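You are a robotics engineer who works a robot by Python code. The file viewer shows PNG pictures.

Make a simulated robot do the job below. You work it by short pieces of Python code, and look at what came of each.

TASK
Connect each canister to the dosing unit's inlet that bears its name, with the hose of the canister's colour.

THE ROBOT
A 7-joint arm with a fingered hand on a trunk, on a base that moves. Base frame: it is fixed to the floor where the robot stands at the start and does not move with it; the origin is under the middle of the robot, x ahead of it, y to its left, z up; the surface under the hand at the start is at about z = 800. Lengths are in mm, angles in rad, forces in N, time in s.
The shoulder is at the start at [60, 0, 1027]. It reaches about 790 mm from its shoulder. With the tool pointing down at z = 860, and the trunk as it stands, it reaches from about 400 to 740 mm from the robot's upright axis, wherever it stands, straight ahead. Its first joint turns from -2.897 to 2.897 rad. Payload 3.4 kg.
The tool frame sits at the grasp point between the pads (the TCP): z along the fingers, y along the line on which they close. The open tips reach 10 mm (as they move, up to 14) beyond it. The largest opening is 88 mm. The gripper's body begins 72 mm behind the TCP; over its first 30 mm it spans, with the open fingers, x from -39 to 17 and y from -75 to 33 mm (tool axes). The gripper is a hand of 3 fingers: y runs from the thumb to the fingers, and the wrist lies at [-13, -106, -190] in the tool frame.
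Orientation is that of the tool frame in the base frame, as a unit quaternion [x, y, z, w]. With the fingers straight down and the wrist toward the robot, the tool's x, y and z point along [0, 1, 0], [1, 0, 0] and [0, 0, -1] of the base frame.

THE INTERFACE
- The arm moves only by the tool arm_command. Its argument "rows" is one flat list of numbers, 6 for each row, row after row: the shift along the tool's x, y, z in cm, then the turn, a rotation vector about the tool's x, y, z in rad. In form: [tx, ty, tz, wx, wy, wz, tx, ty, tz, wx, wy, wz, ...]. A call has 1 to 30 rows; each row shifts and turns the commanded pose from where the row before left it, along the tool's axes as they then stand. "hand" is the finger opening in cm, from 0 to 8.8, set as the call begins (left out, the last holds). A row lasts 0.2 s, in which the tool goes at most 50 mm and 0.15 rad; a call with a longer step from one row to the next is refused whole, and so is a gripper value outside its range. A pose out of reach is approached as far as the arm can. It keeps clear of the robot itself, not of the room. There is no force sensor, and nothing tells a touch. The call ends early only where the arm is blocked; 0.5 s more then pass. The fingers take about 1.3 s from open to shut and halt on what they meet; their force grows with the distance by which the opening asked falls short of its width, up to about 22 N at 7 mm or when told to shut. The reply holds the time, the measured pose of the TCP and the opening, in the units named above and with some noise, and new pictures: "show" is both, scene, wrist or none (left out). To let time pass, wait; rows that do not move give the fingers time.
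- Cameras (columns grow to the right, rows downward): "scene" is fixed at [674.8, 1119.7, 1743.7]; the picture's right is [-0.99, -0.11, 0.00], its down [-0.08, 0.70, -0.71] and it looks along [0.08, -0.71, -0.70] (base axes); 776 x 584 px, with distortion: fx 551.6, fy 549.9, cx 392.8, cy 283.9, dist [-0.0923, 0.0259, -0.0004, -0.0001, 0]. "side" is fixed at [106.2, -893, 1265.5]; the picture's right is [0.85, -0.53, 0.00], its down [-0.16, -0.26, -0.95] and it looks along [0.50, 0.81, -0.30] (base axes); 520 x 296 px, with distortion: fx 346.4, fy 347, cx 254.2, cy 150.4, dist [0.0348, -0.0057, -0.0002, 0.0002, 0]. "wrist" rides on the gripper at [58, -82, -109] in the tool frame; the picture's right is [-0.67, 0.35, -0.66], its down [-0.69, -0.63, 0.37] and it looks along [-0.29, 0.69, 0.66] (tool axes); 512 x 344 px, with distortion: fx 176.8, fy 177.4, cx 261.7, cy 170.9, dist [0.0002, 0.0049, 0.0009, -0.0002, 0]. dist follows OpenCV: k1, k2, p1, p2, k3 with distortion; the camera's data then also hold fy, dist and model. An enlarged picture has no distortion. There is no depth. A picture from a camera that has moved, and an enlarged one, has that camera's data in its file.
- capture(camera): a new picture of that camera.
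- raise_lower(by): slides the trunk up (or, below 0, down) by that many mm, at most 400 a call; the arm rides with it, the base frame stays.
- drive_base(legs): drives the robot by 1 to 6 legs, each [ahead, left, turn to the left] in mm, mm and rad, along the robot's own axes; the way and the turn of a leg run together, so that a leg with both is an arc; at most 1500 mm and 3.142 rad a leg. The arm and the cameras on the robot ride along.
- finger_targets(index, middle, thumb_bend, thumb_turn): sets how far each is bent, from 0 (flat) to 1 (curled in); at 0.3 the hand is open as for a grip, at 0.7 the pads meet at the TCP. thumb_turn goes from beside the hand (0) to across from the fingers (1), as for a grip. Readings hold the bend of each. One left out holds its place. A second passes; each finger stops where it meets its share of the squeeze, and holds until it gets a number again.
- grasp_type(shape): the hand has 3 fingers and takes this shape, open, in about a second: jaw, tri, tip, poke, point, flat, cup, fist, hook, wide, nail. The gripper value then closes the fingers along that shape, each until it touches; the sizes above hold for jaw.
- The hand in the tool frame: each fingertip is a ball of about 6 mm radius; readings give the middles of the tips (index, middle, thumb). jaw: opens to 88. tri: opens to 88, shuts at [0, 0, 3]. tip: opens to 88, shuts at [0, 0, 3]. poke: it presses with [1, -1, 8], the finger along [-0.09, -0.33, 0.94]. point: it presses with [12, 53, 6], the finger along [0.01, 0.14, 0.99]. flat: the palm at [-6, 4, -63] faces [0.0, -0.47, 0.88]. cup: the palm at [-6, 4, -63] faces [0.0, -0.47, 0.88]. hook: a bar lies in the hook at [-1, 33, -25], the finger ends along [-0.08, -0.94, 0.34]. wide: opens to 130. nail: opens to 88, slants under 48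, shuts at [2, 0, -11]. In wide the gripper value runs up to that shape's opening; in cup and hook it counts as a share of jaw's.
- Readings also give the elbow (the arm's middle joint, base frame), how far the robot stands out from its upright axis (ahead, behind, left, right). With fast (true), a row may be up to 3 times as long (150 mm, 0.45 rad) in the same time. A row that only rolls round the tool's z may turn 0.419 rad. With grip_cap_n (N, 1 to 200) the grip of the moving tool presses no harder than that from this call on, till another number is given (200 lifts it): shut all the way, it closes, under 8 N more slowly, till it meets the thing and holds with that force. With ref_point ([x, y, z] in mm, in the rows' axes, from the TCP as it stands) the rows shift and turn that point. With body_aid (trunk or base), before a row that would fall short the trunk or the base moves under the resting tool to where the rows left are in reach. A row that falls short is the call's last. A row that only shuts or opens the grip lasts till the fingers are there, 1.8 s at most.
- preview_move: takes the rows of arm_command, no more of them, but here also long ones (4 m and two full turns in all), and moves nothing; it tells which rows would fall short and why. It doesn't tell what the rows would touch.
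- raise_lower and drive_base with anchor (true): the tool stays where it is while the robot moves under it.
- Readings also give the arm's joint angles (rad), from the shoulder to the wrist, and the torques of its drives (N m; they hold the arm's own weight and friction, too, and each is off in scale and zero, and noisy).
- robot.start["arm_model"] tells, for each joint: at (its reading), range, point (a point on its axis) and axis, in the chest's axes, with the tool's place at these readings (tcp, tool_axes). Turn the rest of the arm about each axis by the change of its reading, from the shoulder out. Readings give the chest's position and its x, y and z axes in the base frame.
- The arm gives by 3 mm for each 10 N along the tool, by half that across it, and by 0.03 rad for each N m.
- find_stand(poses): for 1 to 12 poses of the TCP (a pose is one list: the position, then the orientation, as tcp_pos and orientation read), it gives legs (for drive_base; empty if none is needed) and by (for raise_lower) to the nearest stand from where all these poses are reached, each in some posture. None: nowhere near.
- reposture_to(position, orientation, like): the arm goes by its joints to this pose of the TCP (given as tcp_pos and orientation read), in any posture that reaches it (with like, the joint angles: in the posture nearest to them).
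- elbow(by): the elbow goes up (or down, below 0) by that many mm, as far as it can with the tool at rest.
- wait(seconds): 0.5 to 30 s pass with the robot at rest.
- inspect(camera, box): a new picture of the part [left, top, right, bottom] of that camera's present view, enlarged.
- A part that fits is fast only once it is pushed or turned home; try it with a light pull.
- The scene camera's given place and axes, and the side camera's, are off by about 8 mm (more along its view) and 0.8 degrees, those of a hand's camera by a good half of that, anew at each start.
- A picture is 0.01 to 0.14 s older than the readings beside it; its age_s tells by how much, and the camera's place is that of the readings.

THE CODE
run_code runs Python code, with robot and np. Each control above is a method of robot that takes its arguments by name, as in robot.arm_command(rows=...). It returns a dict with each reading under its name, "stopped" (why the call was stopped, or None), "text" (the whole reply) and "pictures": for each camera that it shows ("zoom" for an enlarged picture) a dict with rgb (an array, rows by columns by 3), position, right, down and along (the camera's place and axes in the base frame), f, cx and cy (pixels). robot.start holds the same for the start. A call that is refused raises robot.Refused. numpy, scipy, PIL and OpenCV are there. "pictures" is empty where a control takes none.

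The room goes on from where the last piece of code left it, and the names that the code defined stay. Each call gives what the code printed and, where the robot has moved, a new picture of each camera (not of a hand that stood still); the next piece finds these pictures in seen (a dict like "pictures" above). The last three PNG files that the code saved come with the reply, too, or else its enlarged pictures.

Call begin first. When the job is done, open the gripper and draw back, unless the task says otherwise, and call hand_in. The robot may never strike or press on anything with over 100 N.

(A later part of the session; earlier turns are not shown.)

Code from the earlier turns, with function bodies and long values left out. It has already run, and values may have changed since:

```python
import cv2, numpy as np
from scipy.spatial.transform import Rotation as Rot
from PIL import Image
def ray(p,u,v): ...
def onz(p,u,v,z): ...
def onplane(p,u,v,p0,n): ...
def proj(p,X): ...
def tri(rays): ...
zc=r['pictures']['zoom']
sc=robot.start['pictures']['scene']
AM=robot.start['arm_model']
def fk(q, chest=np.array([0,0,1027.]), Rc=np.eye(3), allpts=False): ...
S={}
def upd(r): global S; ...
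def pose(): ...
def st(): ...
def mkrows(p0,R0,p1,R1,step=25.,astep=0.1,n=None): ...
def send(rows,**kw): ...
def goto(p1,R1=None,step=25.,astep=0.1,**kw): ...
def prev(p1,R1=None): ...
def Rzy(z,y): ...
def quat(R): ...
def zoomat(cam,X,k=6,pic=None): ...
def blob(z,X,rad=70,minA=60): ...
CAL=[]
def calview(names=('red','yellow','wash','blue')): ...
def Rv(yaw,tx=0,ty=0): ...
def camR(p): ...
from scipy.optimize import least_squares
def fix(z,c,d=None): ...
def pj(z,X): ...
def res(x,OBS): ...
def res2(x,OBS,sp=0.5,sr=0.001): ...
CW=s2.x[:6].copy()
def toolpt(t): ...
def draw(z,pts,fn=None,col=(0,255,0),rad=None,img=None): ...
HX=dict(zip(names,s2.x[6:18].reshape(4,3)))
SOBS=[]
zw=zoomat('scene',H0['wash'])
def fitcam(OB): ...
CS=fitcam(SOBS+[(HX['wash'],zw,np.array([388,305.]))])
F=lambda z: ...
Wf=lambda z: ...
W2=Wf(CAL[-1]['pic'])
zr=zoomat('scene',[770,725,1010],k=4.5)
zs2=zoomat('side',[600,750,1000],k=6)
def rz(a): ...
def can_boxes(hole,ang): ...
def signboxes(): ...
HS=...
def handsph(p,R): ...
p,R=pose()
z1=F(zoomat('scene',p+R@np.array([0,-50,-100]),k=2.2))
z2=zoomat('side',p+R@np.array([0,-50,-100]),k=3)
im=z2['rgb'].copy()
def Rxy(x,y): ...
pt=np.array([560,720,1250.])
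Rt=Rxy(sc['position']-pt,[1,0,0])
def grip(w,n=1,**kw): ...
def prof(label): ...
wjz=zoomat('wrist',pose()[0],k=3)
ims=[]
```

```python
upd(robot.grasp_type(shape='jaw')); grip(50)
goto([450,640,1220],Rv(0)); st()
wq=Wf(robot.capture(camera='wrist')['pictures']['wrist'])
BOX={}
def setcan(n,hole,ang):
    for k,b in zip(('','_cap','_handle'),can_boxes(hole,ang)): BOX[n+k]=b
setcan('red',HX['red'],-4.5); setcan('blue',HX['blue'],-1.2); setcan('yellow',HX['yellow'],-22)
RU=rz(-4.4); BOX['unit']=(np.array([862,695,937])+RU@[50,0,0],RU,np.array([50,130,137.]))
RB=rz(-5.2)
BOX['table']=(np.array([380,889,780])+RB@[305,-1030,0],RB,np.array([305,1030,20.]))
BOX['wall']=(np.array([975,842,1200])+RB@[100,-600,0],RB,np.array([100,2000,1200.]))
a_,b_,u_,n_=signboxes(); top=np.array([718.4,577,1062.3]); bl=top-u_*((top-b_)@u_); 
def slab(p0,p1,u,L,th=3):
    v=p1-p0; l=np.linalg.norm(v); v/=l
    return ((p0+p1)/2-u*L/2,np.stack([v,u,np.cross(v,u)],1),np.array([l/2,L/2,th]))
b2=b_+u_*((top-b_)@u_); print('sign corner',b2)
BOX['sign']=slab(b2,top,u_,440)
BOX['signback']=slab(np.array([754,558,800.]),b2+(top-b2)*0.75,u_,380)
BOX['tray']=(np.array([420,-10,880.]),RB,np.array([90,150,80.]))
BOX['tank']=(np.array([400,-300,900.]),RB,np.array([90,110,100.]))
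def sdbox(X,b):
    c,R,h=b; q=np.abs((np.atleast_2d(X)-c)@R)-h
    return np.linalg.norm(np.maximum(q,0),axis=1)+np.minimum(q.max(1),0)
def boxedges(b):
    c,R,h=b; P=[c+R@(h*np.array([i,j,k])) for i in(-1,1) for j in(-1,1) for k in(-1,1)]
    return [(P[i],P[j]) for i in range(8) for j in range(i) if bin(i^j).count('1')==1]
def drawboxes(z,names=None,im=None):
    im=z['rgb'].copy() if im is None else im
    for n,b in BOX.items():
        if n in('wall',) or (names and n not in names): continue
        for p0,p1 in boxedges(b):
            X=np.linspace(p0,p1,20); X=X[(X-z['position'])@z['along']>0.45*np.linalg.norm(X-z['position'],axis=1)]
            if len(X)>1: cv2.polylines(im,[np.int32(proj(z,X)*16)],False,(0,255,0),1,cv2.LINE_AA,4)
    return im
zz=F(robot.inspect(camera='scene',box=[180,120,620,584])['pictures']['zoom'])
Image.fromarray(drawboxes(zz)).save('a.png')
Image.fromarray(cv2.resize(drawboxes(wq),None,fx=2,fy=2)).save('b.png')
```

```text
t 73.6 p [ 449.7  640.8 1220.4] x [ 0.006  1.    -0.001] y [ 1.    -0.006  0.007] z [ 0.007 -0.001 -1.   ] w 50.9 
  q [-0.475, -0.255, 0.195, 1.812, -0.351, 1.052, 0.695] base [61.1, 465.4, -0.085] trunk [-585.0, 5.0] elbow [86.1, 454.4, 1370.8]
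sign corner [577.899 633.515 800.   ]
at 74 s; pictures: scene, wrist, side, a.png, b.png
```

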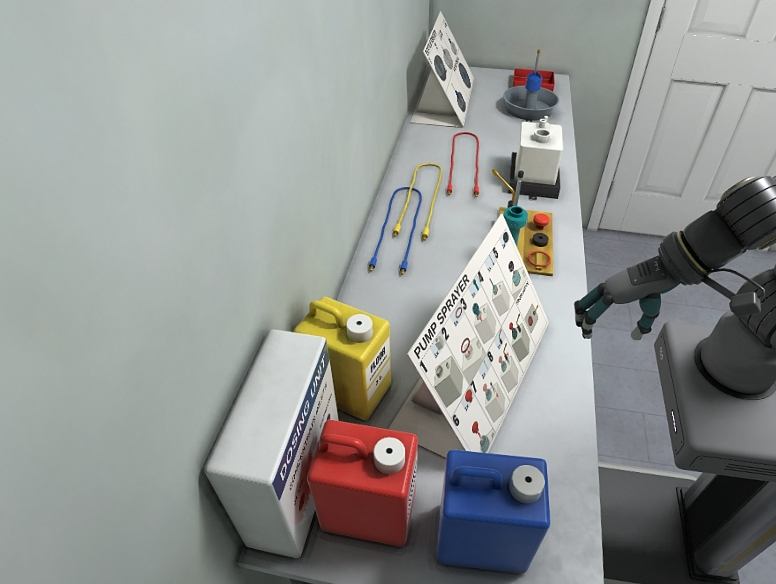

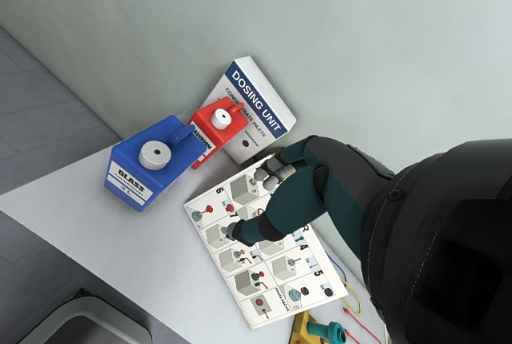

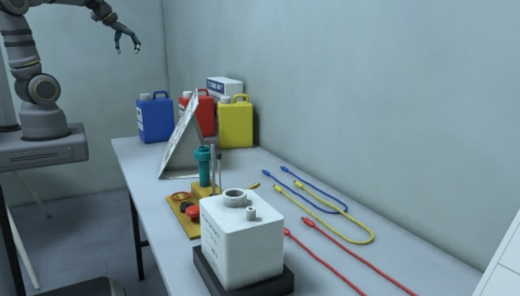

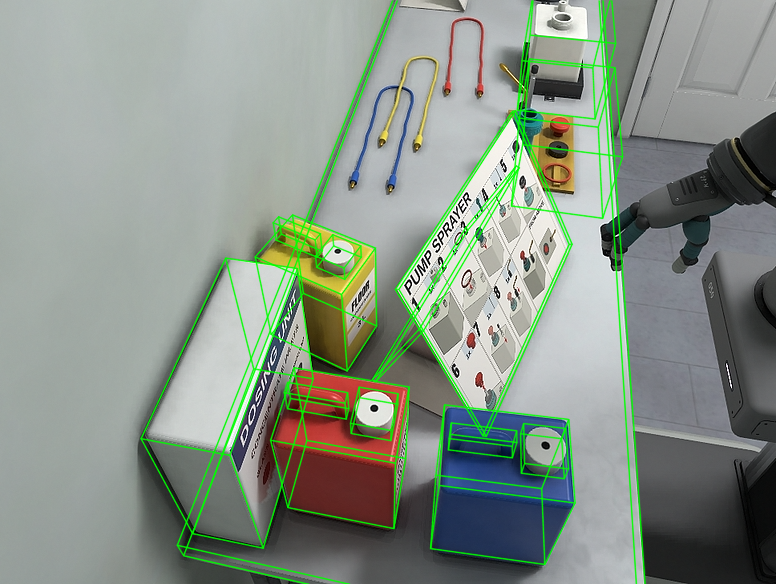

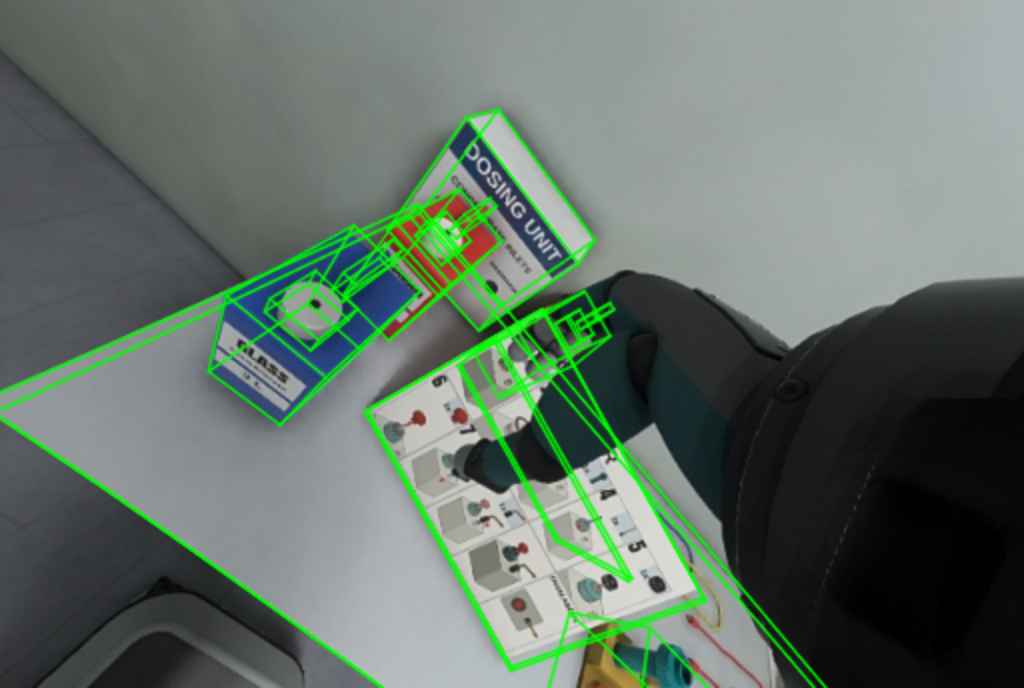

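```python
RNG=np.array(AM['range'])
def chest(base=None,tz=None):
    if base is None: return np.array(S['chest position'],float),np.array(S['chest axes'],float).T
    return np.array([base[0],base[1],tz or 1112.]),Rot.from_euler('z',base[2]).as_matrix()
def ik(p,R,q0,ch,it=60):
    q=np.array(q0,float)
    for k in range(it):
        pp,RR,P,A=fk(q,*ch,allpts=True)
        e=np.r_[(p-pp)/300,Rot.from_matrix(R@RR.T).as_rotvec()]
        if np.linalg.norm(e)<1e-3: break
        J=np.vstack([np.cross(A,pp-P).T/300,A.T])
        dq=J.T@np.linalg.solve(J@J.T+1e-3*np.eye(6),e)
        dq*=min(1,0.4/np.abs(dq).max()); q=np.clip(q+dq,RNG[:,0]+.02,RNG[:,1]-.02)
    return q,np.linalg.norm(e)
def fingersph(w):
    h=w/2
    return [((5,h+5,2),7),((-9,h+5,2),7),((0,-h-5,2),7),((7,h+13,-10),7),((-12,h+18,-8),7),((0,-h-13,-12),7),((9,0.7*h+22,-30),8),((-15,0.7*h+30,-28),8),((0,-0.7*h-24,-40),11),((10,0.3*h+27,-50),8),((-16,0.3*h+32,-50),8)]
def clear(p,R,w=16,q=None,ch=None,skip=(),fing=True):
    sp=[(p+R@np.array(c,float),r,'h%d'%i) for i,(c,r) in enumerate(HS)]
    if fing: sp+=[(p+R@np.array(c,float),r,'f%d'%i) for i,(c,r) in enumerate(fingersph(w))]
    if q is not None:
        _,_,P,_=fk(q,*(ch or chest()),allpts=True)
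        sp+=[(P[3]+(P[5]-P[3])*t,42+14*(t<.3),'fore%.1f'%t) for t in np.linspace(0,0.9,8)]
        sp+=[(P[1]+(P[3]-P[1])*t,58,'upper') for t in np.linspace(0,1,5)]
    C=np.array([s[0] for s in sp]);r=np.array([s[1] for s in sp]);out=[]
    for n,b in BOX.items():
        if n in skip: continue
        d=sdbox(C,b)-r;i=d.argmin();out.append((round(float(d[i])),n,sp[i][2]))
    return sorted(out)[:3]
def Rplug(d,up,alpha,s):
    # tool orientation holding a plug whose pin points along d; 'up' = side from which the hand comes
    d=np.array(d,float);d/=np.linalg.norm(d);e=np.array(up,float);e=e-d*(e@d);e/=np.linalg.norm(e);a=np.radians(alpha)
    z=d*np.cos(a)-e*np.sin(a); x=s*(d*np.sin(a)+e*np.cos(a))
    return np.stack([x,np.cross(z,x),z],1)
nU=RU[:,0];tU=RU[:,1]
IN={'wash':HX['wash'],'floor':HX['wash']+76*tU,'glass':HX['wash']+152*tU}
redold={k:BOX[k] for k in ('red','red_cap','red_handle')}
setcan('red',[421,638],-4.5)
ch=chest([200,540,-0.085]); qn=np.array([0,0.5,0,1.0,0,1.0,0])
for n in IN:
  for s_ in (1,-1):
    for al in (60,):
      for roll in (-70,-50,-30,-10,10,30,50,70):
        up=np.array([0,0,1.])*np.cos(np.radians(roll))+tU*np.sin(np.radians(roll))
        R=Rplug(nU,up,al,s_);p=IN[n]-20*nU
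        best=None
        for q7 in (-1.5,0,1.5):
            q0=qn.copy();q0[6]=q7; q,e=ik(p,R,q0,ch)
            if e<2e-3 and (best is None or np.abs(q-qn).sum()<np.abs(best-qn).sum()): best=q
        wr=p+R@[-13,-106,-190]
        print(n,s_,al,roll,np.round(wr),clear(p,R,q=best,ch=ch),None if best is None else np.round(best,1))
BOX.update(redold)
```

```text
wash 1 60 -70 [ 719.  517. 1062.] [(-28, 'sign', 'h5'), (-4, 'yellow_cap', 'h8'), (-1, 'yellow', 'h0')] [0.1 0.8 0.2 1.5 0.8 0.5 1.3]
wash 1 60 -50 [ 723.  576. 1091.] [(-20, 'sign', 'h5'), (1, 'yellow', 'h0'), (5, 'unit', 'h7')] [-0.1  0.8  0.1  1.5  0.1  0.4  2. ]
wash 1 60 -30 [ 728.  641. 1098.] [(5, 'unit', 'h7'), (9, 'yellow', 'h0'), (19, 'sign', 'h4')] [-0.4  0.8 -0.2  1.4 -0.3  0.6  2.4]
wash 1 60 -10 [ 733.  705. 1082.] [(5, 'unit', 'h7'), (23, 'yellow', 'h0'), (56, 'sign', 'h3')] [-0.6  1.  -0.3  1.3 -0.5  0.8  2.6]
wash 1 60 10 [ 738.  760. 1045.] [(5, 'unit', 'h7'), (12, 'blue_handle', 'fore0.8'), (38, 'yellow', 'f7')] [-0.7  1.2 -0.3  1.  -0.7  1.1  2.6]
wash 1 60 30 [741. 799. 992.] [(-36, 'blue_handle', 'fore0.6'), (-6, 'blue', 'fore0.6'), (5, 'blue_cap', 'fore0.3')] [-0.7  1.4 -0.4  0.7 -0.9  1.4  2.5]
wash 1 60 50 [742. 817. 928.] [(5, 'unit', 'h7'), (46, 'blue', 'h5'), (56, 'yellow', 'f4')] None
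wash 1 60 70 [742. 813. 862.] [(5, 'unit', 'h7'), (14, 'table', 'h5'), (45, 'blue', 'h5')] None
wash -1 60 -70 [735. 430. 867.] [(-38, 'signback', 'fore0.6'), (-35, 'yellow', 'h3'), (-33, 'sign', 'fore0.5')] [ 0.1  1.5 -0.   0.9 -1.1 -1.7  0.5]
wash -1 60 -50 [735. 428. 937.] [(-33, 'yellow', 'h3'), (-27, 'sign', 'fore0.6'), (-18, 'signback', 'h7')] [ 0.3  1.3  0.3  1.2 -1.6 -1.3  0.3]
wash -1 60 -30 [ 736.  450. 1003.] [(-41, 'sign', 'fore0.6'), (-28, 'yellow', 'h3'), (-12, 'yellow_cap', 'h4')] [ 0.8  1.5  1.2  1.3  0.2  0.6 -2.3]
wash -1 60 -10 [ 740.  493. 1058.] [(-17, 'sign', 'fore0.8'), (-16, 'yellow', 'h3'), (-3, 'yellow_cap', 'h4')] [ 0.6  1.2  0.9  1.4  0.2  0.5 -2.1]
wash -1 60 10 [ 744.  552. 1095.] [(-2, 'sign', 'h5'), (7, 'unit', 'f1'), (13, 'signback', 'h7')] [ 0.3  1.   0.6  1.4 -0.   0.4 -1.8]
wash -1 60 30 [ 749.  621. 1109.] [(-16, 'sign', 'h9'), (7, 'unit', 'f1'), (14, 'signback', 'h7')] [-0.2  0.9  0.1  1.3 -0.   0.5 -1.6]
wash -1 60 50 [ 755.  690. 1099.] [(7, 'unit', 'f1'), (21, 'sign', 'h7'), (35, 'signback', 'h7')] [-0.4  1.  -0.   1.1 -0.4  0.7 -1.3]
wash -1 60 70 [ 759.  751. 1066.] [(7, 'unit', 'f1'), (39, 'blue_handle', 'fore0.6'), (59, 'sign', 'h7')] [-0.5  1.2  0.   0.9 -0.8  1.  -1.1]
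floor 1 60 -70 [ 725.  592. 1062.] [(-31, 'sign', 'h5'), (5, 'unit', 'h7'), (27, 'signback', 'h4')] [-0.1  0.9  0.2  1.5  0.8  0.4  1.5]
floor 1 60 -50 [ 729.  652. 1091.] [(5, 'unit', 'h7'), (32, 'sign', 'h5'), (64, 'signback', 'h3')] [-0.3  0.9 -0.   1.4  0.   0.5  2.2]
floor 1 60 -30 [ 734.  717. 1098.] [(5, 'unit', 'h7'), (62, 'blue_handle', 'fore0.8'), (76, 'blue', 'h4')] [-0.7  1.  -0.4  1.2  0.   0.7  2.4]
floor 1 60 -10 [ 739.  781. 1082.] [(5, 'unit', 'h7'), (37, 'blue_handle', 'fore0.8'), (70, 'blue', 'fore0.8')] [-0.7  1.1 -0.2  1.  -0.5  1.   2.6]
floor 1 60 10 [ 743.  836. 1045.] [(-6, 'blue_handle', 'fore0.5'), (5, 'unit', 'h7'), (9, 'blue_cap', 'fore0.3')] [-0.7  1.5 -0.3  0.4 -0.7  1.5  2.5]
floor 1 60 30 [746. 875. 992.] [(9, 'unit', 'h7'), (74, 'blue', 'h5'), (93, 'table', 'f2')] None
floor 1 60 50 [748. 893. 928.] [(11, 'unit', 'f0'), (81, 'blue', 'h4'), (86, 'table', 'h5')] None
floor 1 60 70 [747. 889. 862.] [(11, 'unit', 'f0'), (23, 'table', 'h5'), (80, 'blue', 'h4')] None
floor -1 60 -70 [741. 506. 867.] [(-42, 'signback', 'fore0.8'), (-38, 'sign', 'fore0.5'), (-8, 'yellow', 'h5')] [-0.1  1.5 -0.2  1.  -0.8 -1.7  0.5]
floor -1 60 -50 [740. 504. 937.] [(-44, 'sign', 'fore0.6'), (-21, 'signback', 'fore0.6'), (-9, 'yellow', 'h5')] [ 0.1  1.3  0.1  1.2 -1.3 -1.3  0.3]
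floor -1 60 -30 [ 742.  526. 1003.] [(-41, 'sign', 'fore0.8'), (-11, 'signback', 'h7'), (-2, 'yellow', 'h5')] [ 0.3  1.1  0.5  1.3 -1.8 -0.8  0.3]
floor -1 60 -10 [ 745.  569. 1058.] [(-30, 'sign', 'fore0.9'), (3, 'signback', 'h7'), (7, 'unit', 'f1')] [ 0.4  1.2  1.   1.4  0.   0.4 -1.9]
floor -1 60 10 [ 750.  628. 1095.] [(6, 'sign', 'h9'), (7, 'unit', 'f1'), (27, 'signback', 'h7')] [ 0.1  1.   0.6  1.3 -0.1  0.4 -1.6]
floor -1 60 30 [ 755.  696. 1109.] [(7, 'unit', 'f1'), (55, 'sign', 'h7'), (61, 'signback', 'h7')] [-0.3  1.   0.1  1.1 -0.1  0.6 -1.4]
floor -1 60 50 [ 761.  765. 1099.] [(7, 'unit', 'f1'), (57, 'blue_handle', 'fore0.6'), (59, 'blue', 'h7')] [-0.5  1.1  0.   0.8 -0.4  0.9 -1.2]
floor -1 60 70 [ 765.  827. 1066.] [(7, 'unit', 'f1'), (59, 'blue', 'h7'), (65, 'blue_handle', 'h7')] None
glass 1 60 -70 [ 730.  668. 1062.] [(5, 'unit', 'h7'), (42, 'sign', 'fore0.9'), (60, 'blue', 'h5')] [-0.3  0.9  0.1  1.3  0.7  0.4  1.8]
glass 1 60 -50 [ 735.  727. 1091.] [(5, 'unit', 'h7'), (58, 'blue_handle', 'fore0.9'), (74, 'blue', 'h4')] [-0.5  1.  -0.   1.2 -0.1  0.6  2.4]
glass 1 60 -30 [ 740.  793. 1098.] [(5, 'unit', 'h7'), (49, 'blue_handle', 'fore0.8'), (75, 'red_cap', 'upper')] [-0.6  1.1 -0.1  0.9 -0.3  0.9  2.6]
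glass 1 60 -10 [ 745.  857. 1082.] [(8, 'unit', 'h7'), (83, 'blue', 'h4'), (93, 'table', 'f1')] None
glass 1 60 10 [ 749.  912. 1045.] [(11, 'unit', 'f0'), (93, 'blue', 'h3'), (97, 'table', 'f2')] None
glass 1 60 30 [752. 950. 992.] [(11, 'unit', 'f0'), (93, 'table', 'f2'), (106, 'blue', 'h3')] None
glass 1 60 50 [754. 969. 928.] [(11, 'unit', 'f0'), (90, 'table', 'f2'), (107, 'wall', 'h7')] None
glass 1 60 70 [753. 964. 862.] [(11, 'unit', 'f0'), (59, 'table', 'h3'), (107, 'wall', 'h7')] None
glass -1 60 -70 [746. 582. 867.] [(-33, 'sign', 'fore0.6'), (-32, 'signback', 'fore0.9'), (-26, 'red_handle', 'fore0.1')] [-0.4  1.6 -0.4  0.9 -0.5 -1.6  0.5]
glass -1 60 -50 [746. 580. 937.] [(-36, 'signback', 'fore0.8'), (-27, 'sign', 'fore0.8'), (7, 'unit', 'f1')] [-0.2  1.3 -0.1  1.1 -1.  -1.3  0.3]
glass -1 60 -30 [ 748.  602. 1003.] [(-30, 'sign', 'fore0.8'), (5, 'signback', 'fore0.9'), (7, 'unit', 'f1')] [-0.   1.1  0.3  1.3 -1.5 -0.8  0.3]
glass -1 60 -10 [ 751.  645. 1058.] [(-1, 'sign', 'fore0.8'), (7, 'unit', 'f1'), (46, 'signback', 'h9')] [ 0.2  1.3  0.9  1.2 -0.1  0.3 -1.7]
glass -1 60 10 [ 756.  704. 1095.] [(7, 'unit', 'f1'), (55, 'blue', 'h7'), (72, 'blue_handle', 'h7')] [-0.2  1.   0.3  1.1  0.1  0.5 -1.6]
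glass -1 60 30 [ 761.  772. 1109.] [(7, 'unit', 'f1'), (58, 'blue', 'h7'), (62, 'blue_handle', 'fore0.6')] [-0.5  1.1  0.1  0.8 -0.2  0.8 -1.2]
glass -1 60 50 [ 766.  841. 1099.] [(7, 'unit', 'f1'), (63, 'blue', 'h7'), (69, 'blue_handle', 'h7')] None
glass -1 60 70 [ 771.  903. 1066.] [(7, 'unit', 'f1'), (65, 'blue', 'h7'), (77, 'table', 'f7')] None
at 74 s; pictures: none, as the robot has not moved
```

```python
RR_=rz(-4.5); cR=np.array([HX['red'][0],HX['red'][1],0])+RR_@[41,0,0]
Rg=Rplug(RR_[:,0],[0,0,1],75,-1); pg=cR+RR_@[24,0,1016]
ch=chest([270,495,-0.085]); q=np.array([0,0.5,0,1.0,0,1.0,-1.5])
for p in [pg+[-30,0,150],pg+[0,0,50],pg,pg+[-15,0,20],pg+[-30,-15,150],pg+[-35,-25,270],pg+[-150,-50,270],pg+[-300,-85,270]]:
    q,e=ik(p,Rg,q,ch); print(p,round(e,4),np.round(q,2),clear(p,Rg,w=40,q=q,ch=ch))
def drive_to(x,y,h=None,**kw):
    bx,by,bh=S['robot x, y, heading']
    d=rz(np.degrees(bh)).T@np.array([x-bx,y-by,0.])
    r=upd(robot.drive_base(legs=[[float(d[0]),float(d[1]),0. if h is None else float(h-bh)]],**kw)); print('base',S['robot x, y, heading'],'tcp',S['tcp_pos']); return r
goto([450,560,1250],Rv(0))
r_=drive_to(170,490)
a=robot.inspect(camera='side',box=[40,130,260,296])
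```

```text
[ 765.487  723.025 1166.   ] 0.0 [-0.17  0.26  0.29  1.44  0.49  1.   -1.4 ] [(119, 'red_handle', 'f0'), (121, 'unit', 'f1'), (131, 'red_cap', 'f0')]
[ 795.487  723.025 1066.   ] 0.0 [-0.15  0.44  0.3   1.52  0.54  0.79 -1.58] [(24, 'red_handle', 'f0'), (46, 'red_cap', 'f0'), (52, 'unit', 'f4')]
[ 795.487  723.025 1016.   ] 0.0001 [-0.13  0.51  0.32  1.6   0.59  0.67 -1.68] [(6, 'red', 'f0'), (11, 'red_handle', 'f1'), (25, 'red_cap', 'f6')]
[ 780.487  723.025 1036.   ] 0.0 [-0.13  0.43  0.33  1.65  0.59  0.69 -1.65] [(10, 'red_handle', 'f1'), (16, 'red_cap', 'f0'), (26, 'red', 'f0')]
[ 765.487  708.025 1166.   ] 0.0 [-0.14  0.24  0.28  1.46  0.51  1.02 -1.45] [(118, 'red_handle', 'f0'), (121, 'unit', 'f1'), (131, 'red_cap', 'f0')]
[ 760.487  698.025 1286.   ] 0.0002 [-0.17  0.31  0.27  0.97  0.42  1.39 -1.23] [(177, 'wall', 'h3'), (225, 'unit', 'f1'), (236, 'blue', 'upper')]
[ 645.487  673.025 1286.   ] 0.0004 [-0.06 -0.2   0.25  1.55  0.6   1.36 -1.34] [(235, 'sign', 'f2'), (236, 'blue', 'upper'), (242, 'blue_handle', 'f0')]
[ 495.487  638.025 1286.   ] 0.0001 [-0.07 -0.75  0.14  1.94  0.68  1.56 -1.34] [(236, 'blue', 'upper'), (247, 'sign', 'upper'), (251, 'signback', 'upper')]
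base [164.5, 489.2, -0.079] tcp [561.0, 584.9, 1250.6]
at 77 s; pictures: scene, wrist, side, 214_zoom.png
```

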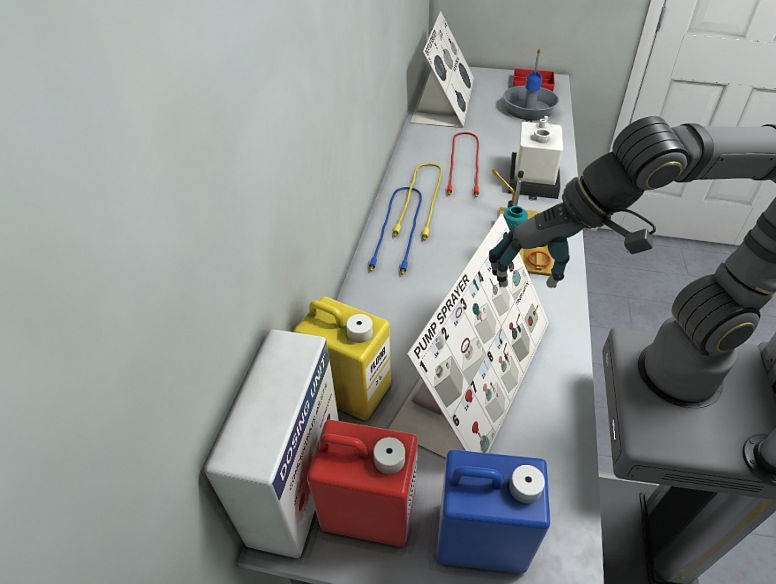

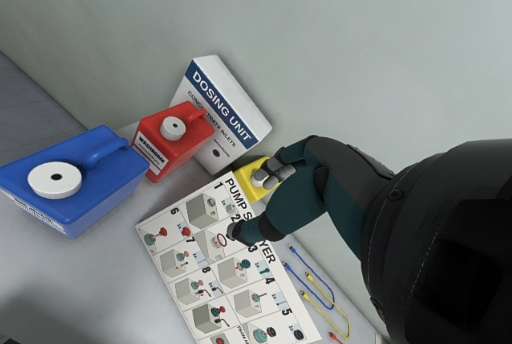

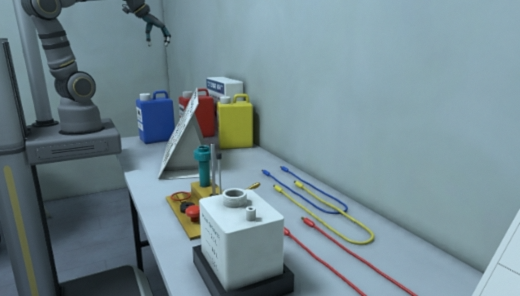

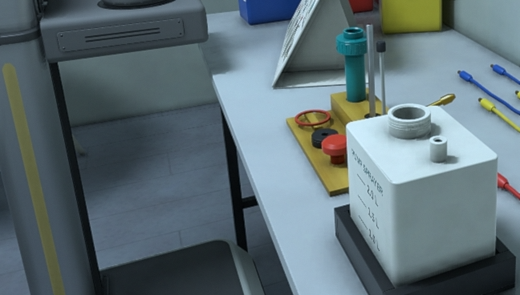

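```python
drive_to(260,490)
def check_path(p1,R1=None,w=None,skip=(),n=12,verbose=True):
    p0,R0=pose(); p1=np.array(p1,float)
    if R1 is None: R1=R0
    rv=Rot.from_matrix(R0.T@R1).as_rotvec(); q=np.array(S['joint angles']); worst=(1e9,); emax=0
    for t in np.linspace(0,1,n+1)[1:]:
        p=p0+(p1-p0)*t;R=R0@Rot.from_rotvec(rv*t).as_matrix()
        q,e=ik(p,R,q,chest()); emax=max(emax,e)
        c=clear(p,R,w=S['width'] if w is None else w,q=q,skip=skip)[0]
        if c[0]<worst[0]: worst=c+(round(t,2),)
    if verbose: print('path clearance',worst,'ik',round(emax,4),np.round(q,2))
    return worst[0],emax
def sgo(p1,R1=None,minc=8,skip=(),**kw):
    c,e=check_path(p1,R1,skip=skip)
    t=prev(p1,R1)
    if c<minc or not t.startswith('every'): raise RuntimeError('unsafe/unreachable: %s %s'%(c,t))
    return goto(p1,R1,**kw)
sgo(pg+[-40,-20,200],Rg); grip(44); sgo(pg+[0,0,55],Rg); st()
z=Wf(zoomat('wrist',pg+[0,0,15],k=2.5))
Image.fromarray(cv2.resize(drawboxes(z,['red_handle','red_cap']),None,fx=2,fy=2)).save('a.png')
z=F(zoomat('scene',pg+[0,0,30],k=4)); Image.fromarray(drawboxes(z,['red_handle'])).save('b.png')
```

```text
base [263.2, 492.7, -0.078] tcp [656.2, 587.1, 1249.7]
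path clearance (165, 'sign', 'f2', np.float64(0.67)) ik 0.0001 [-0.67  0.23 -0.37  1.32  0.66  1.21 -1.45]
path clearance (29, 'red_handle', 'f0', np.float64(1.0)) ik 0.0009 [-0.57  0.44 -0.24  1.5   0.82  0.9  -1.71]
t 84.9 p [ 796.9  723.2 1070.1] x [-0.964  0.078 -0.256] y [ 0.081  0.997 -0.002] z [ 0.255 -0.022 -0.967] w 43.4 
  q [-0.585, 0.459, -0.269, 1.478, 0.84, 0.908, -1.721] base [263.2, 492.7, -0.078] trunk [-585.0, 5.0] elbow [455.6, 549.0, 1330.7]
at 85 s; pictures: scene, wrist, side, a.png, b.png
```

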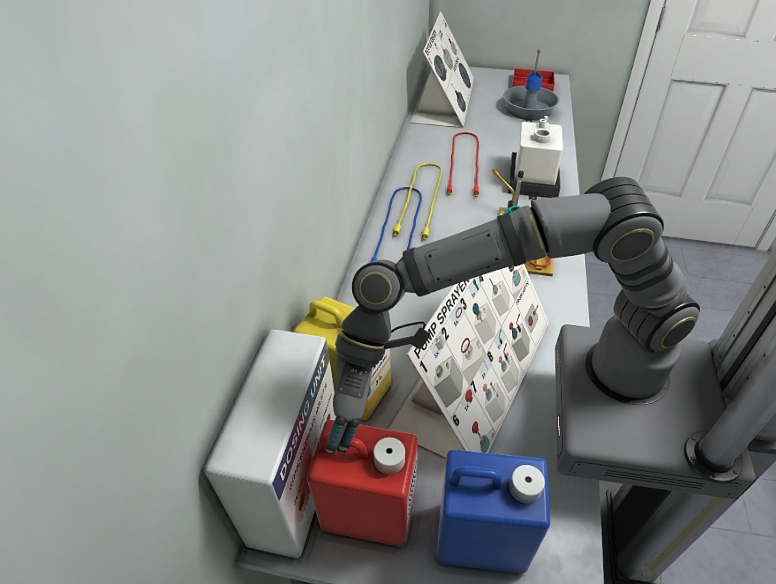

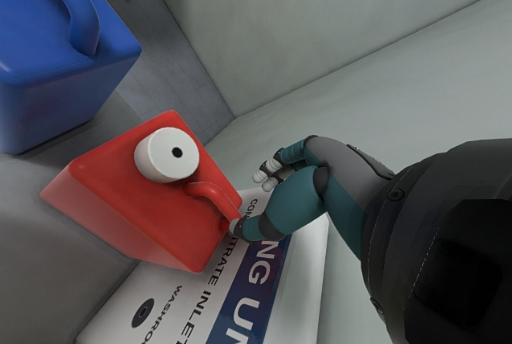

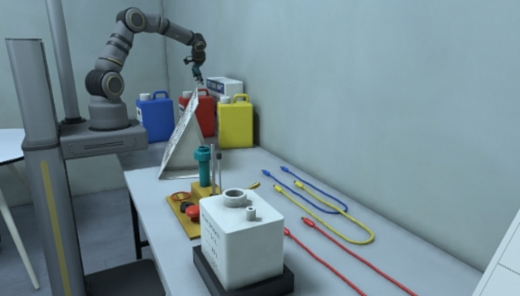

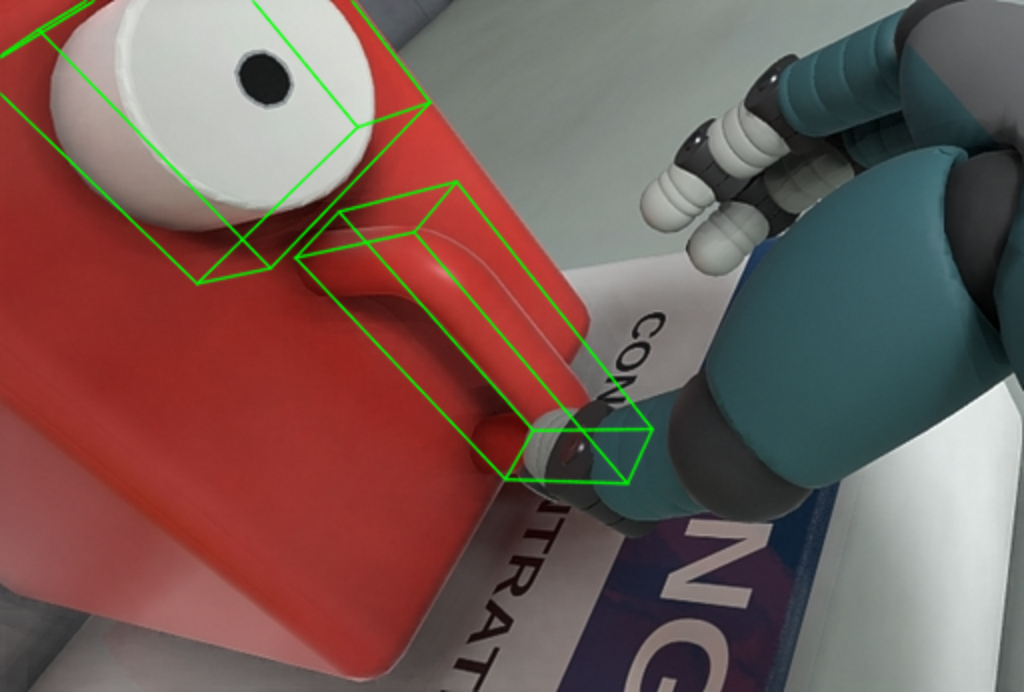

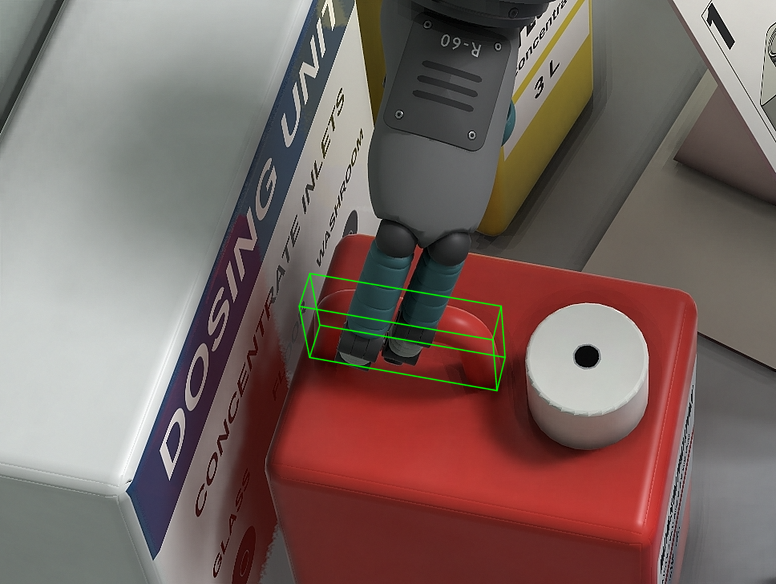

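```python
def tq(n=3):
    T=[]
    for i in range(n): T.append(upd(robot.wait(seconds=0.5))['joint torques'])
    return np.mean(T,0)
def wrench(dt):
    pp,RR,P,A=fk(S['joint angles'],*chest(),allpts=True)
    Jv=np.cross(A,pp-P)/1000
    return np.linalg.lstsq(Jv,dt,rcond=None)[0]
goto(pg+[-2,0,10],Rg,step=12); goto(pg+[-2,0,-1],Rg,step=6); st(); t0=tq()
grip(0); grip(0,n=2); print(S['width'],S['fingertips'],S['bend']); st()
za_=zoomat('wrist',pg,k=3)
p,R=pose(); goto(p+[-3,0,14],Rg,step=3); t1=tq(); st(); print(S['width'],S['fingertips'],t1-t0,wrench(t1-t0))
zb_=zoomat('wrist',pg,k=3)
Image.fromarray(np.hstack([za_['rgb'],zb_['rgb']])).save('a.png')
z=F(zoomat('scene',[770,740,940],k=3)); Image.fromarray(drawboxes(z,['red'])).save('b.png')
```

```text
t 87.1 p [ 792.5  723.4 1016.7] x [-0.964  0.068 -0.256] y [0.07  0.998 0.001] z [ 0.255 -0.017 -0.967] w 43.4 
  q [-0.545, 0.511, -0.213, 1.571, 0.92, 0.803, -1.861] base [263.2, 492.7, -0.078] trunk [-585.0, 5.0] elbow [468.1, 551.1, 1322.3]
0.0 [[6.2, 2.2, 3.0], [-10.6, 0.2, 0.7], [-0.3, -2.2, 0.1]] [0.71, 0.73, 0.71, 1.0]
t 91.4 p [ 793.7  722.2 1015.6] x [-0.963  0.072 -0.258] y [0.074 0.997 0.002] z [ 0.257 -0.018 -0.966] w 0.0 
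  q [-0.541, 0.511, -0.211, 1.574, 0.925, 0.799, -1.866] base [263.1, 492.7, -0.078] trunk [-585.0, 5.0] elbow [469.1, 553.1, 1324.2]
goto err [ 1.7  1.8 -9.5] 0.006624453929951223 clock: 93.0
tcp_pos: [792.4, 724.0, 1020.1]
orientation: [0.036, 0.991, -0.005, 0.132]
width: 0.0
shape: jaw
bend: [0.7, 0.72, 0.71, 1.0]
fingertips: [[5.4, 3.9, 3.4], [-10.5, -0.1, 1.8], [1.5, -2.9, 1.1]]
joint angles: [-0.548, 0.487, -0.211, 1.59, 0.913, 0.796, -1.857]
joint torques: [0.32, -17.11
t 94.5 p [ 793.3  723.2 1021.3] x [-0.962  0.072 -0.264] y [ 0.075  0.997 -0.   ] z [ 0.263 -0.02  -0.965] w 0.0 
  q [-0.548, 0.485, -0.211, 1.59, 0.913, 0.796, -1.857] base [263.2, 492.7, -0.078] trunk [-585.0, 5.0] elbow [463.5, 548.0, 1324.3]
0.0 [[5.4, 3.9, 3.4], [-10.5, -0.1, 1.8], [1.5, -2.9, 1.1]] [  0.35   -9.823  -0.267 -13.46    1.593  -0.73    0.023] [15.785  7.722 17.811]
at 94 s; pictures: scene, wrist, side, a.png, b.png
```

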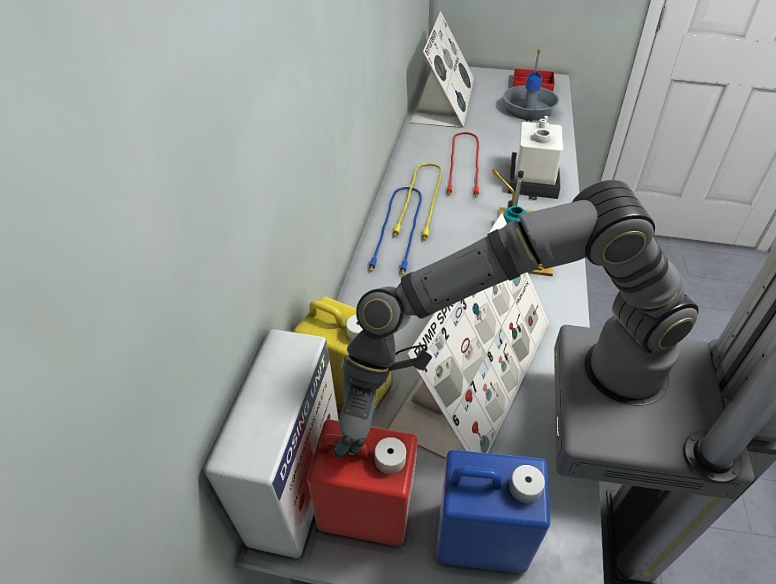

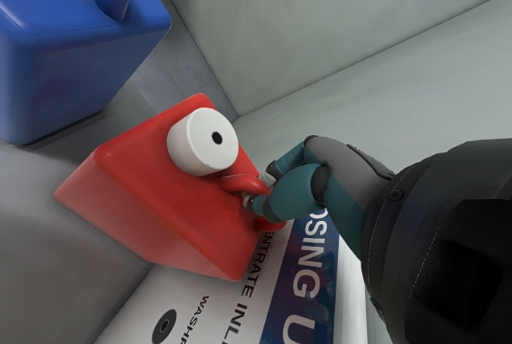

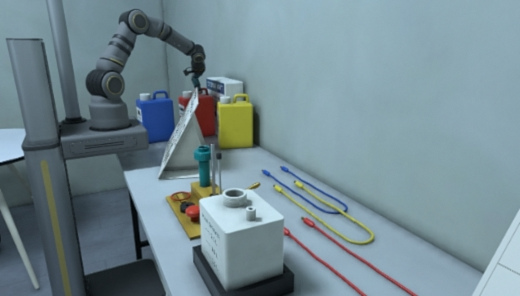

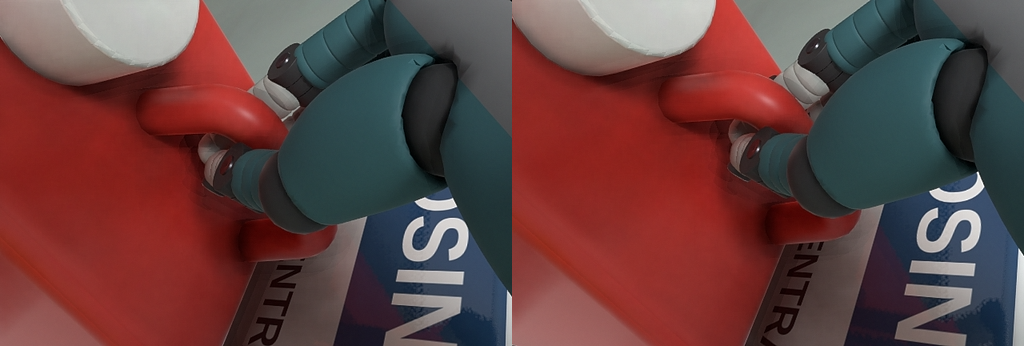

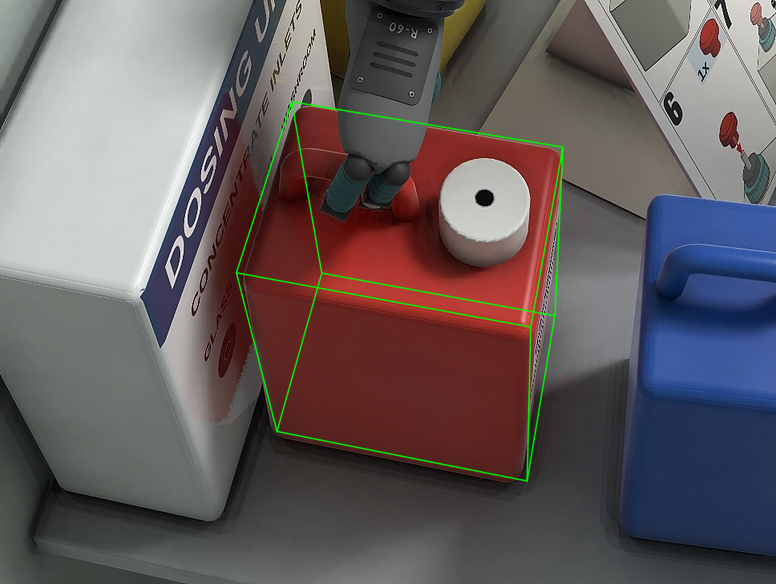

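```python
def rel(d,rv=None,step=10.,astep=0.05,**kw):
    p,R=pose(); R1=R if rv is None else Rot.from_rotvec(rv).as_matrix()@R
    return send(mkrows(p,R,p+np.array(d,float),R1,step,astep),**kw)
rel([-6,0,14],step=3); t2=tq(); st(); print(S['width'],S['fingertips'],t2-t0,wrench(t2-t0))
rel([-8,0,14],step=3); t3=tq(); st(); print(S['width'],S['fingertips'],t3-t0,wrench(t3-t0))
zb_=zoomat('wrist',pose()[0],k=3)
Image.fromarray(zb_['rgb']).save('a.png')
z=F(zoomat('scene',[770,740,940],k=3)); Image.fromarray(drawboxes(z,['red'])).save('b.png')
```

```text
t 97.6 p [ 786.6  722.4 1035.7] x [-0.962  0.07  -0.264] y [ 0.073  0.997 -0.002] z [ 0.263 -0.021 -0.965] w 0.0 
  q [-0.56, 0.449, -0.22, 1.597, 0.883, 0.813, -1.819] base [263.2, 492.7, -0.078] trunk [-585.0, 5.0] elbow [454.5, 543.1, 1333.5]
0.0 [[5.3, 5.0, 4.2], [-9.2, 4.3, 4.2], [1.8, -6.6, 2.7]] [  0.213  -9.733  -0.153 -14.01    1.683  -0.877   0.01 ] [16.665  8.547 18.26 ]
t 100.8 p [ 777.   722.3 1058.8] x [-0.963  0.068 -0.262] y [ 0.071  0.998 -0.001] z [ 0.261 -0.019 -0.965] w 0.0 
  q [-0.578, 0.382, -0.23, 1.614, 0.838, 0.84, -1.763] base [263.2, 492.7, -0.078] trunk [-585.0, 5.0] elbow [442.6, 540.5, 1341.1]
0.0 [[5.3, 5.0, 4.2], [-9.2, 4.3, 4.2], [2.9, -5.9, 1.5]] [  0.253 -10.277  -0.263 -15.703   1.88   -1.193   0.067] [18.652  9.631 20.722]
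at 101 s; pictures: scene, wrist, side, a.png, b.png
```

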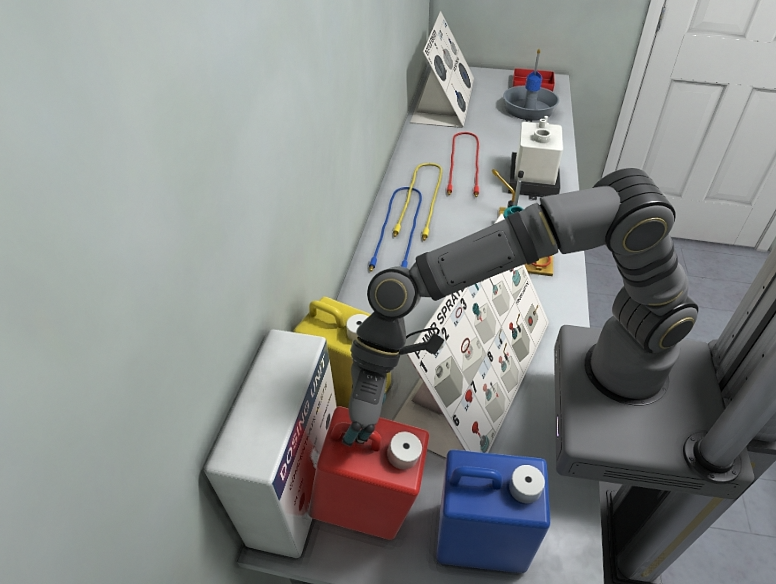

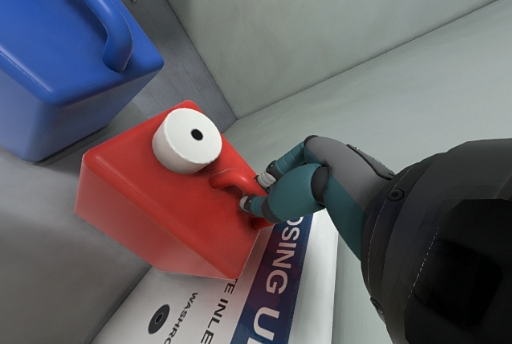

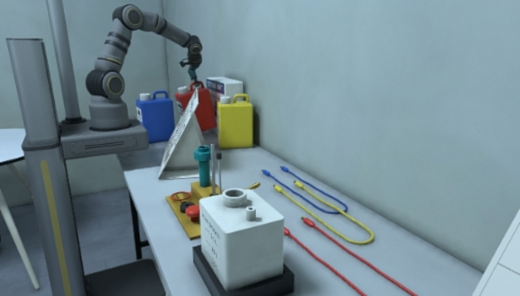

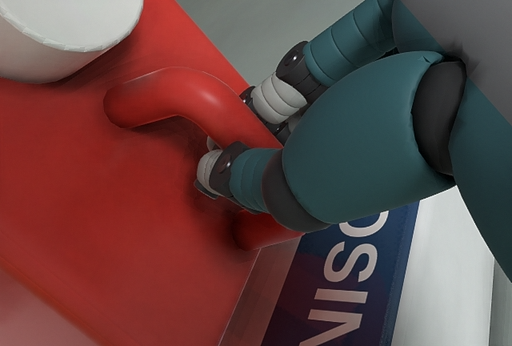

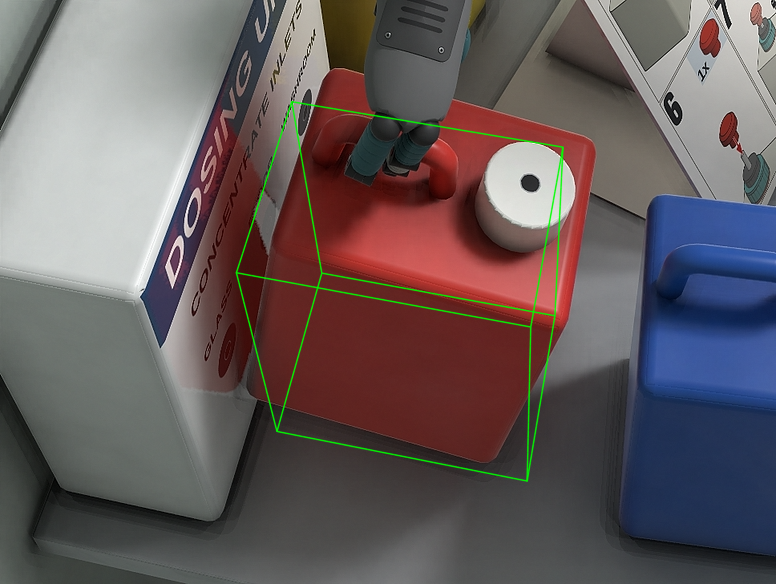

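```python
def canpose(z,pts,x0):
    def f(x):
        R=Rot.from_rotvec(x[3:]).as_matrix()
        return np.concatenate([proj(zz,x[:3]+R@np.array(m,float))[0]-np.array(uv) for zz,m,uv in pts])
    s=least_squares(f,x0,x_scale=[1,1,1,.01,.01,.01]); return s.x,s.fun
def holeW(X,k=5):
    z=Wf(zoomat('wrist',X,k=k)); e=blob(z,X,rad=150); return z,e
def holeS(X,k=6):
    z=F(zoomat('scene',X,k=k)); e=blob(z,X,rad=150); return z,e
def hole2(X):
    zw_,ew=holeW(X); zs_,es=holeS(X)
    Xn,rr=tri([ray(zw_,*ew[0]),ray(zs_,*es[0])]); return Xn,rr,zw_,ew
Xh,rr,zw_,ew=hole2(np.array([712,728,1050.])); print(Xh,rr,ew)
x,f=canpose(z,[(zw_,(-41,0,225),ew[0]),(z,(-41,0,225),(530,183)),(z,(-73,48,2),(492,460)),(z,(73,48,2),(252,396)),(z,(-73,-48,198),(593,140)),(z,(73,-48,198),(331,69))],np.r_[790,725,830,0,-0.17,-0.08])
print(x,f); Rc_=Rot.from_rotvec(x[3:]).as_matrix()
print('corners',[np.round(x[:3]+Rc_@np.array(m)) for m in [(75,50,0),(75,-50,0),(-75,50,0),(-75,-50,0)]])
p,R=pose(); print('tcp in canister',Rc_.T@(p-x[:3]))
for i in range(3):
    upd(robot.wait(seconds=3)); print(S['tcp_pos'],S['fingertips'],S['joint torques'],holeW(Xh)[1][0])
```

```text
[ 706.301  729.225 1045.774] [0.1291421204630272, 0.12914212046283827] ((222.52853393554688, 148.67623901367188), (43.258094787597656, 61.84970474243164), 131.89462280273438)
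[786.528 726.046 831.892   0.01   -0.179  -0.084] [-0.421 -0.135 -0.182 -1.257  3.892  1.427 -3.304 -2.521  2.102  1.812 -3.898  0.297]
corners [array([864., 770., 846.]), array([856., 670., 844.]), array([717., 782., 819.]), array([709., 683., 818.])]
tcp in canister [ 31.129  -0.573 224.995]
[777.0, 722.3, 1058.8] [[5.3, 5.0, 4.2], [-9.2, 4.3, 4.2], [2.9, -5.9, 1.5]] [0.26, -17.3, -1.06, -22.13, 2.16, -1.21, 0.09] (264.549560546875, 178.4365997314453)
[777.0, 722.3, 1058.8] [[5.3, 5.0, 4.2], [-9.2, 4.3, 4.2], [2.9, -5.9, 1.5]] [0.17, -17.41, -1.09, -22.12, 2.17, -1.22, 0.1] (264.4783020019531, 178.45960998535156)
[776.9, 722.3, 1058.8] [[5.3, 5.0, 4.2], [-9.2, 4.3, 4.2], [2.9, -5.9, 1.5]] [0.13, -17.48, -1.03, -22.09, 2.14, -1.2, 0.1] (264.42608642578125, 178.5111846923828)
at 110 s; pictures: scene, wrist, side, 264_zoom.png, 267_zoom.png, 270_zoom.png
```

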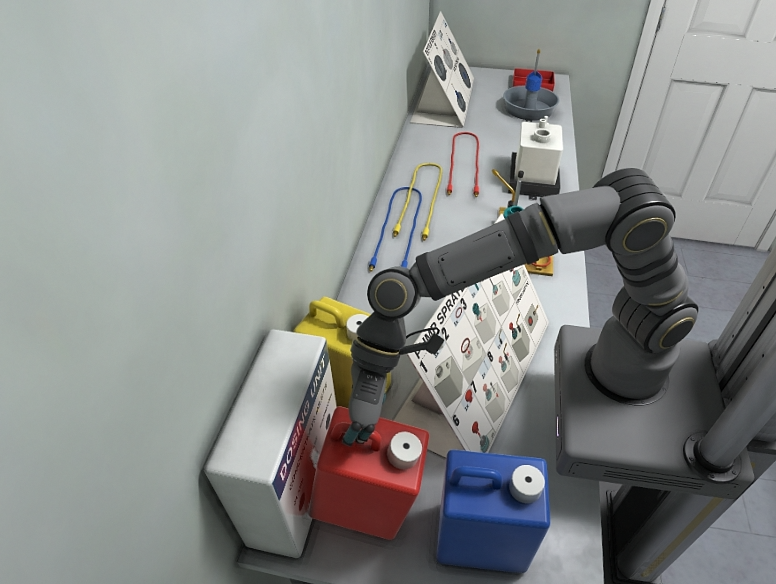

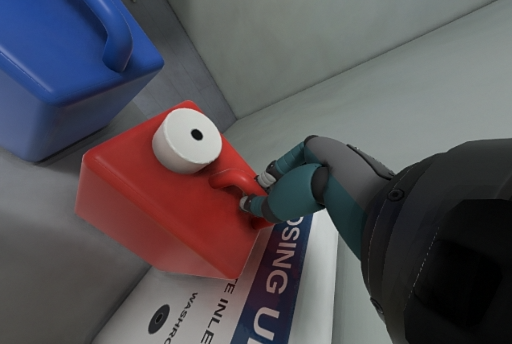

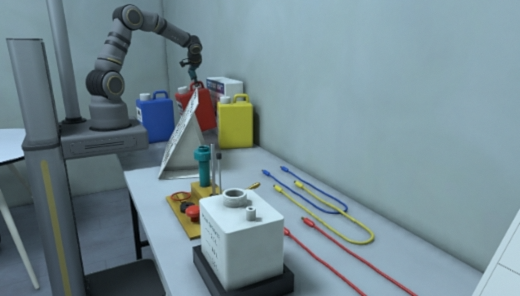

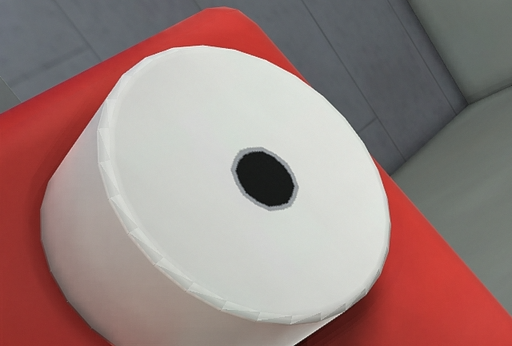

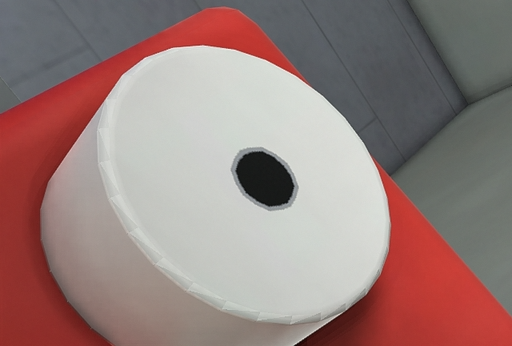

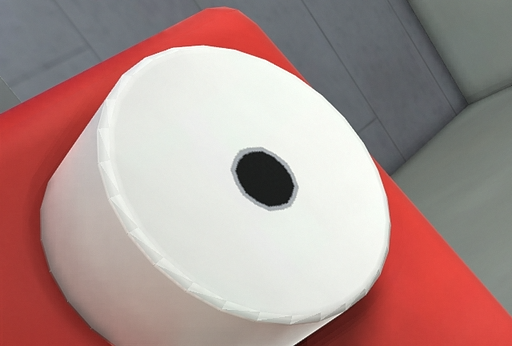

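```python
def smooth(d,n,**kw):
    p,R=pose(); d=np.array(d,float)
    w=np.sin(np.pi*(np.arange(n)+0.5)/n); w/=w.sum()
    rows=[list(R.T@d*k/10)+[0,0,0] for k in w]
    return send(rows,**kw)
Ht=R.T@(Xh-p)
def holdcheck():
    p,R=pose(); z,e=holeW(p+R@Ht)
    o,w=ray(z,*e[0]); print('tcp',S['tcp_pos'],'tips',S['fingertips'],'hole px',np.round(np.array(e[0])-[z['cx'],z['cy']],1),'size',np.round(e[1],1),'tq',S['joint torques'][1],S['joint torques'][3])
holdcheck()
smooth([-22,-6,0],10); upd(robot.wait(seconds=1)); holdcheck()
for k in range(2):
    smooth([0,0,14],3); smooth([0,0,-14],3); holdcheck()
z=F(zoomat('scene',[770,740,940],k=3)); Image.fromarray(z['rgb']).save('b.png')
```

```text
tcp [776.9, 722.3, 1058.8] tips [[5.3, 5.0, 4.2], [-9.2, 4.3, 4.2], [2.9, -5.9, 1.5]] hole px [-326.1 -181.5] size [43.7 62.5] tq -17.48 -22.09
tcp [754.0, 717.3, 1060.7] tips [[5.2, 6.4, 3.9], [-9.9, 3.1, 3.5], [2.9, -5.9, 1.5]] hole px [-329.3 -177.5] size [42.2 60.5] tq -16.27 -21.74
tcp [753.5, 717.1, 1059.0] tips [[5.2, 6.4, 3.9], [-9.9, 3.1, 3.5], [2.9, -5.9, 1.5]] hole px [-331.  -177.2] size [42.4 61.2] tq -16.15 -21.33
tcp [755.2, 718.0, 1058.7] tips [[5.2, 6.4, 3.9], [-9.9, 3.1, 3.5], [2.9, -5.9, 1.5]] hole px [-328.  -175.2] size [42.  60.5] tq -16.07 -21.84
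at 118 s; pictures: scene, wrist, side, b.png
```

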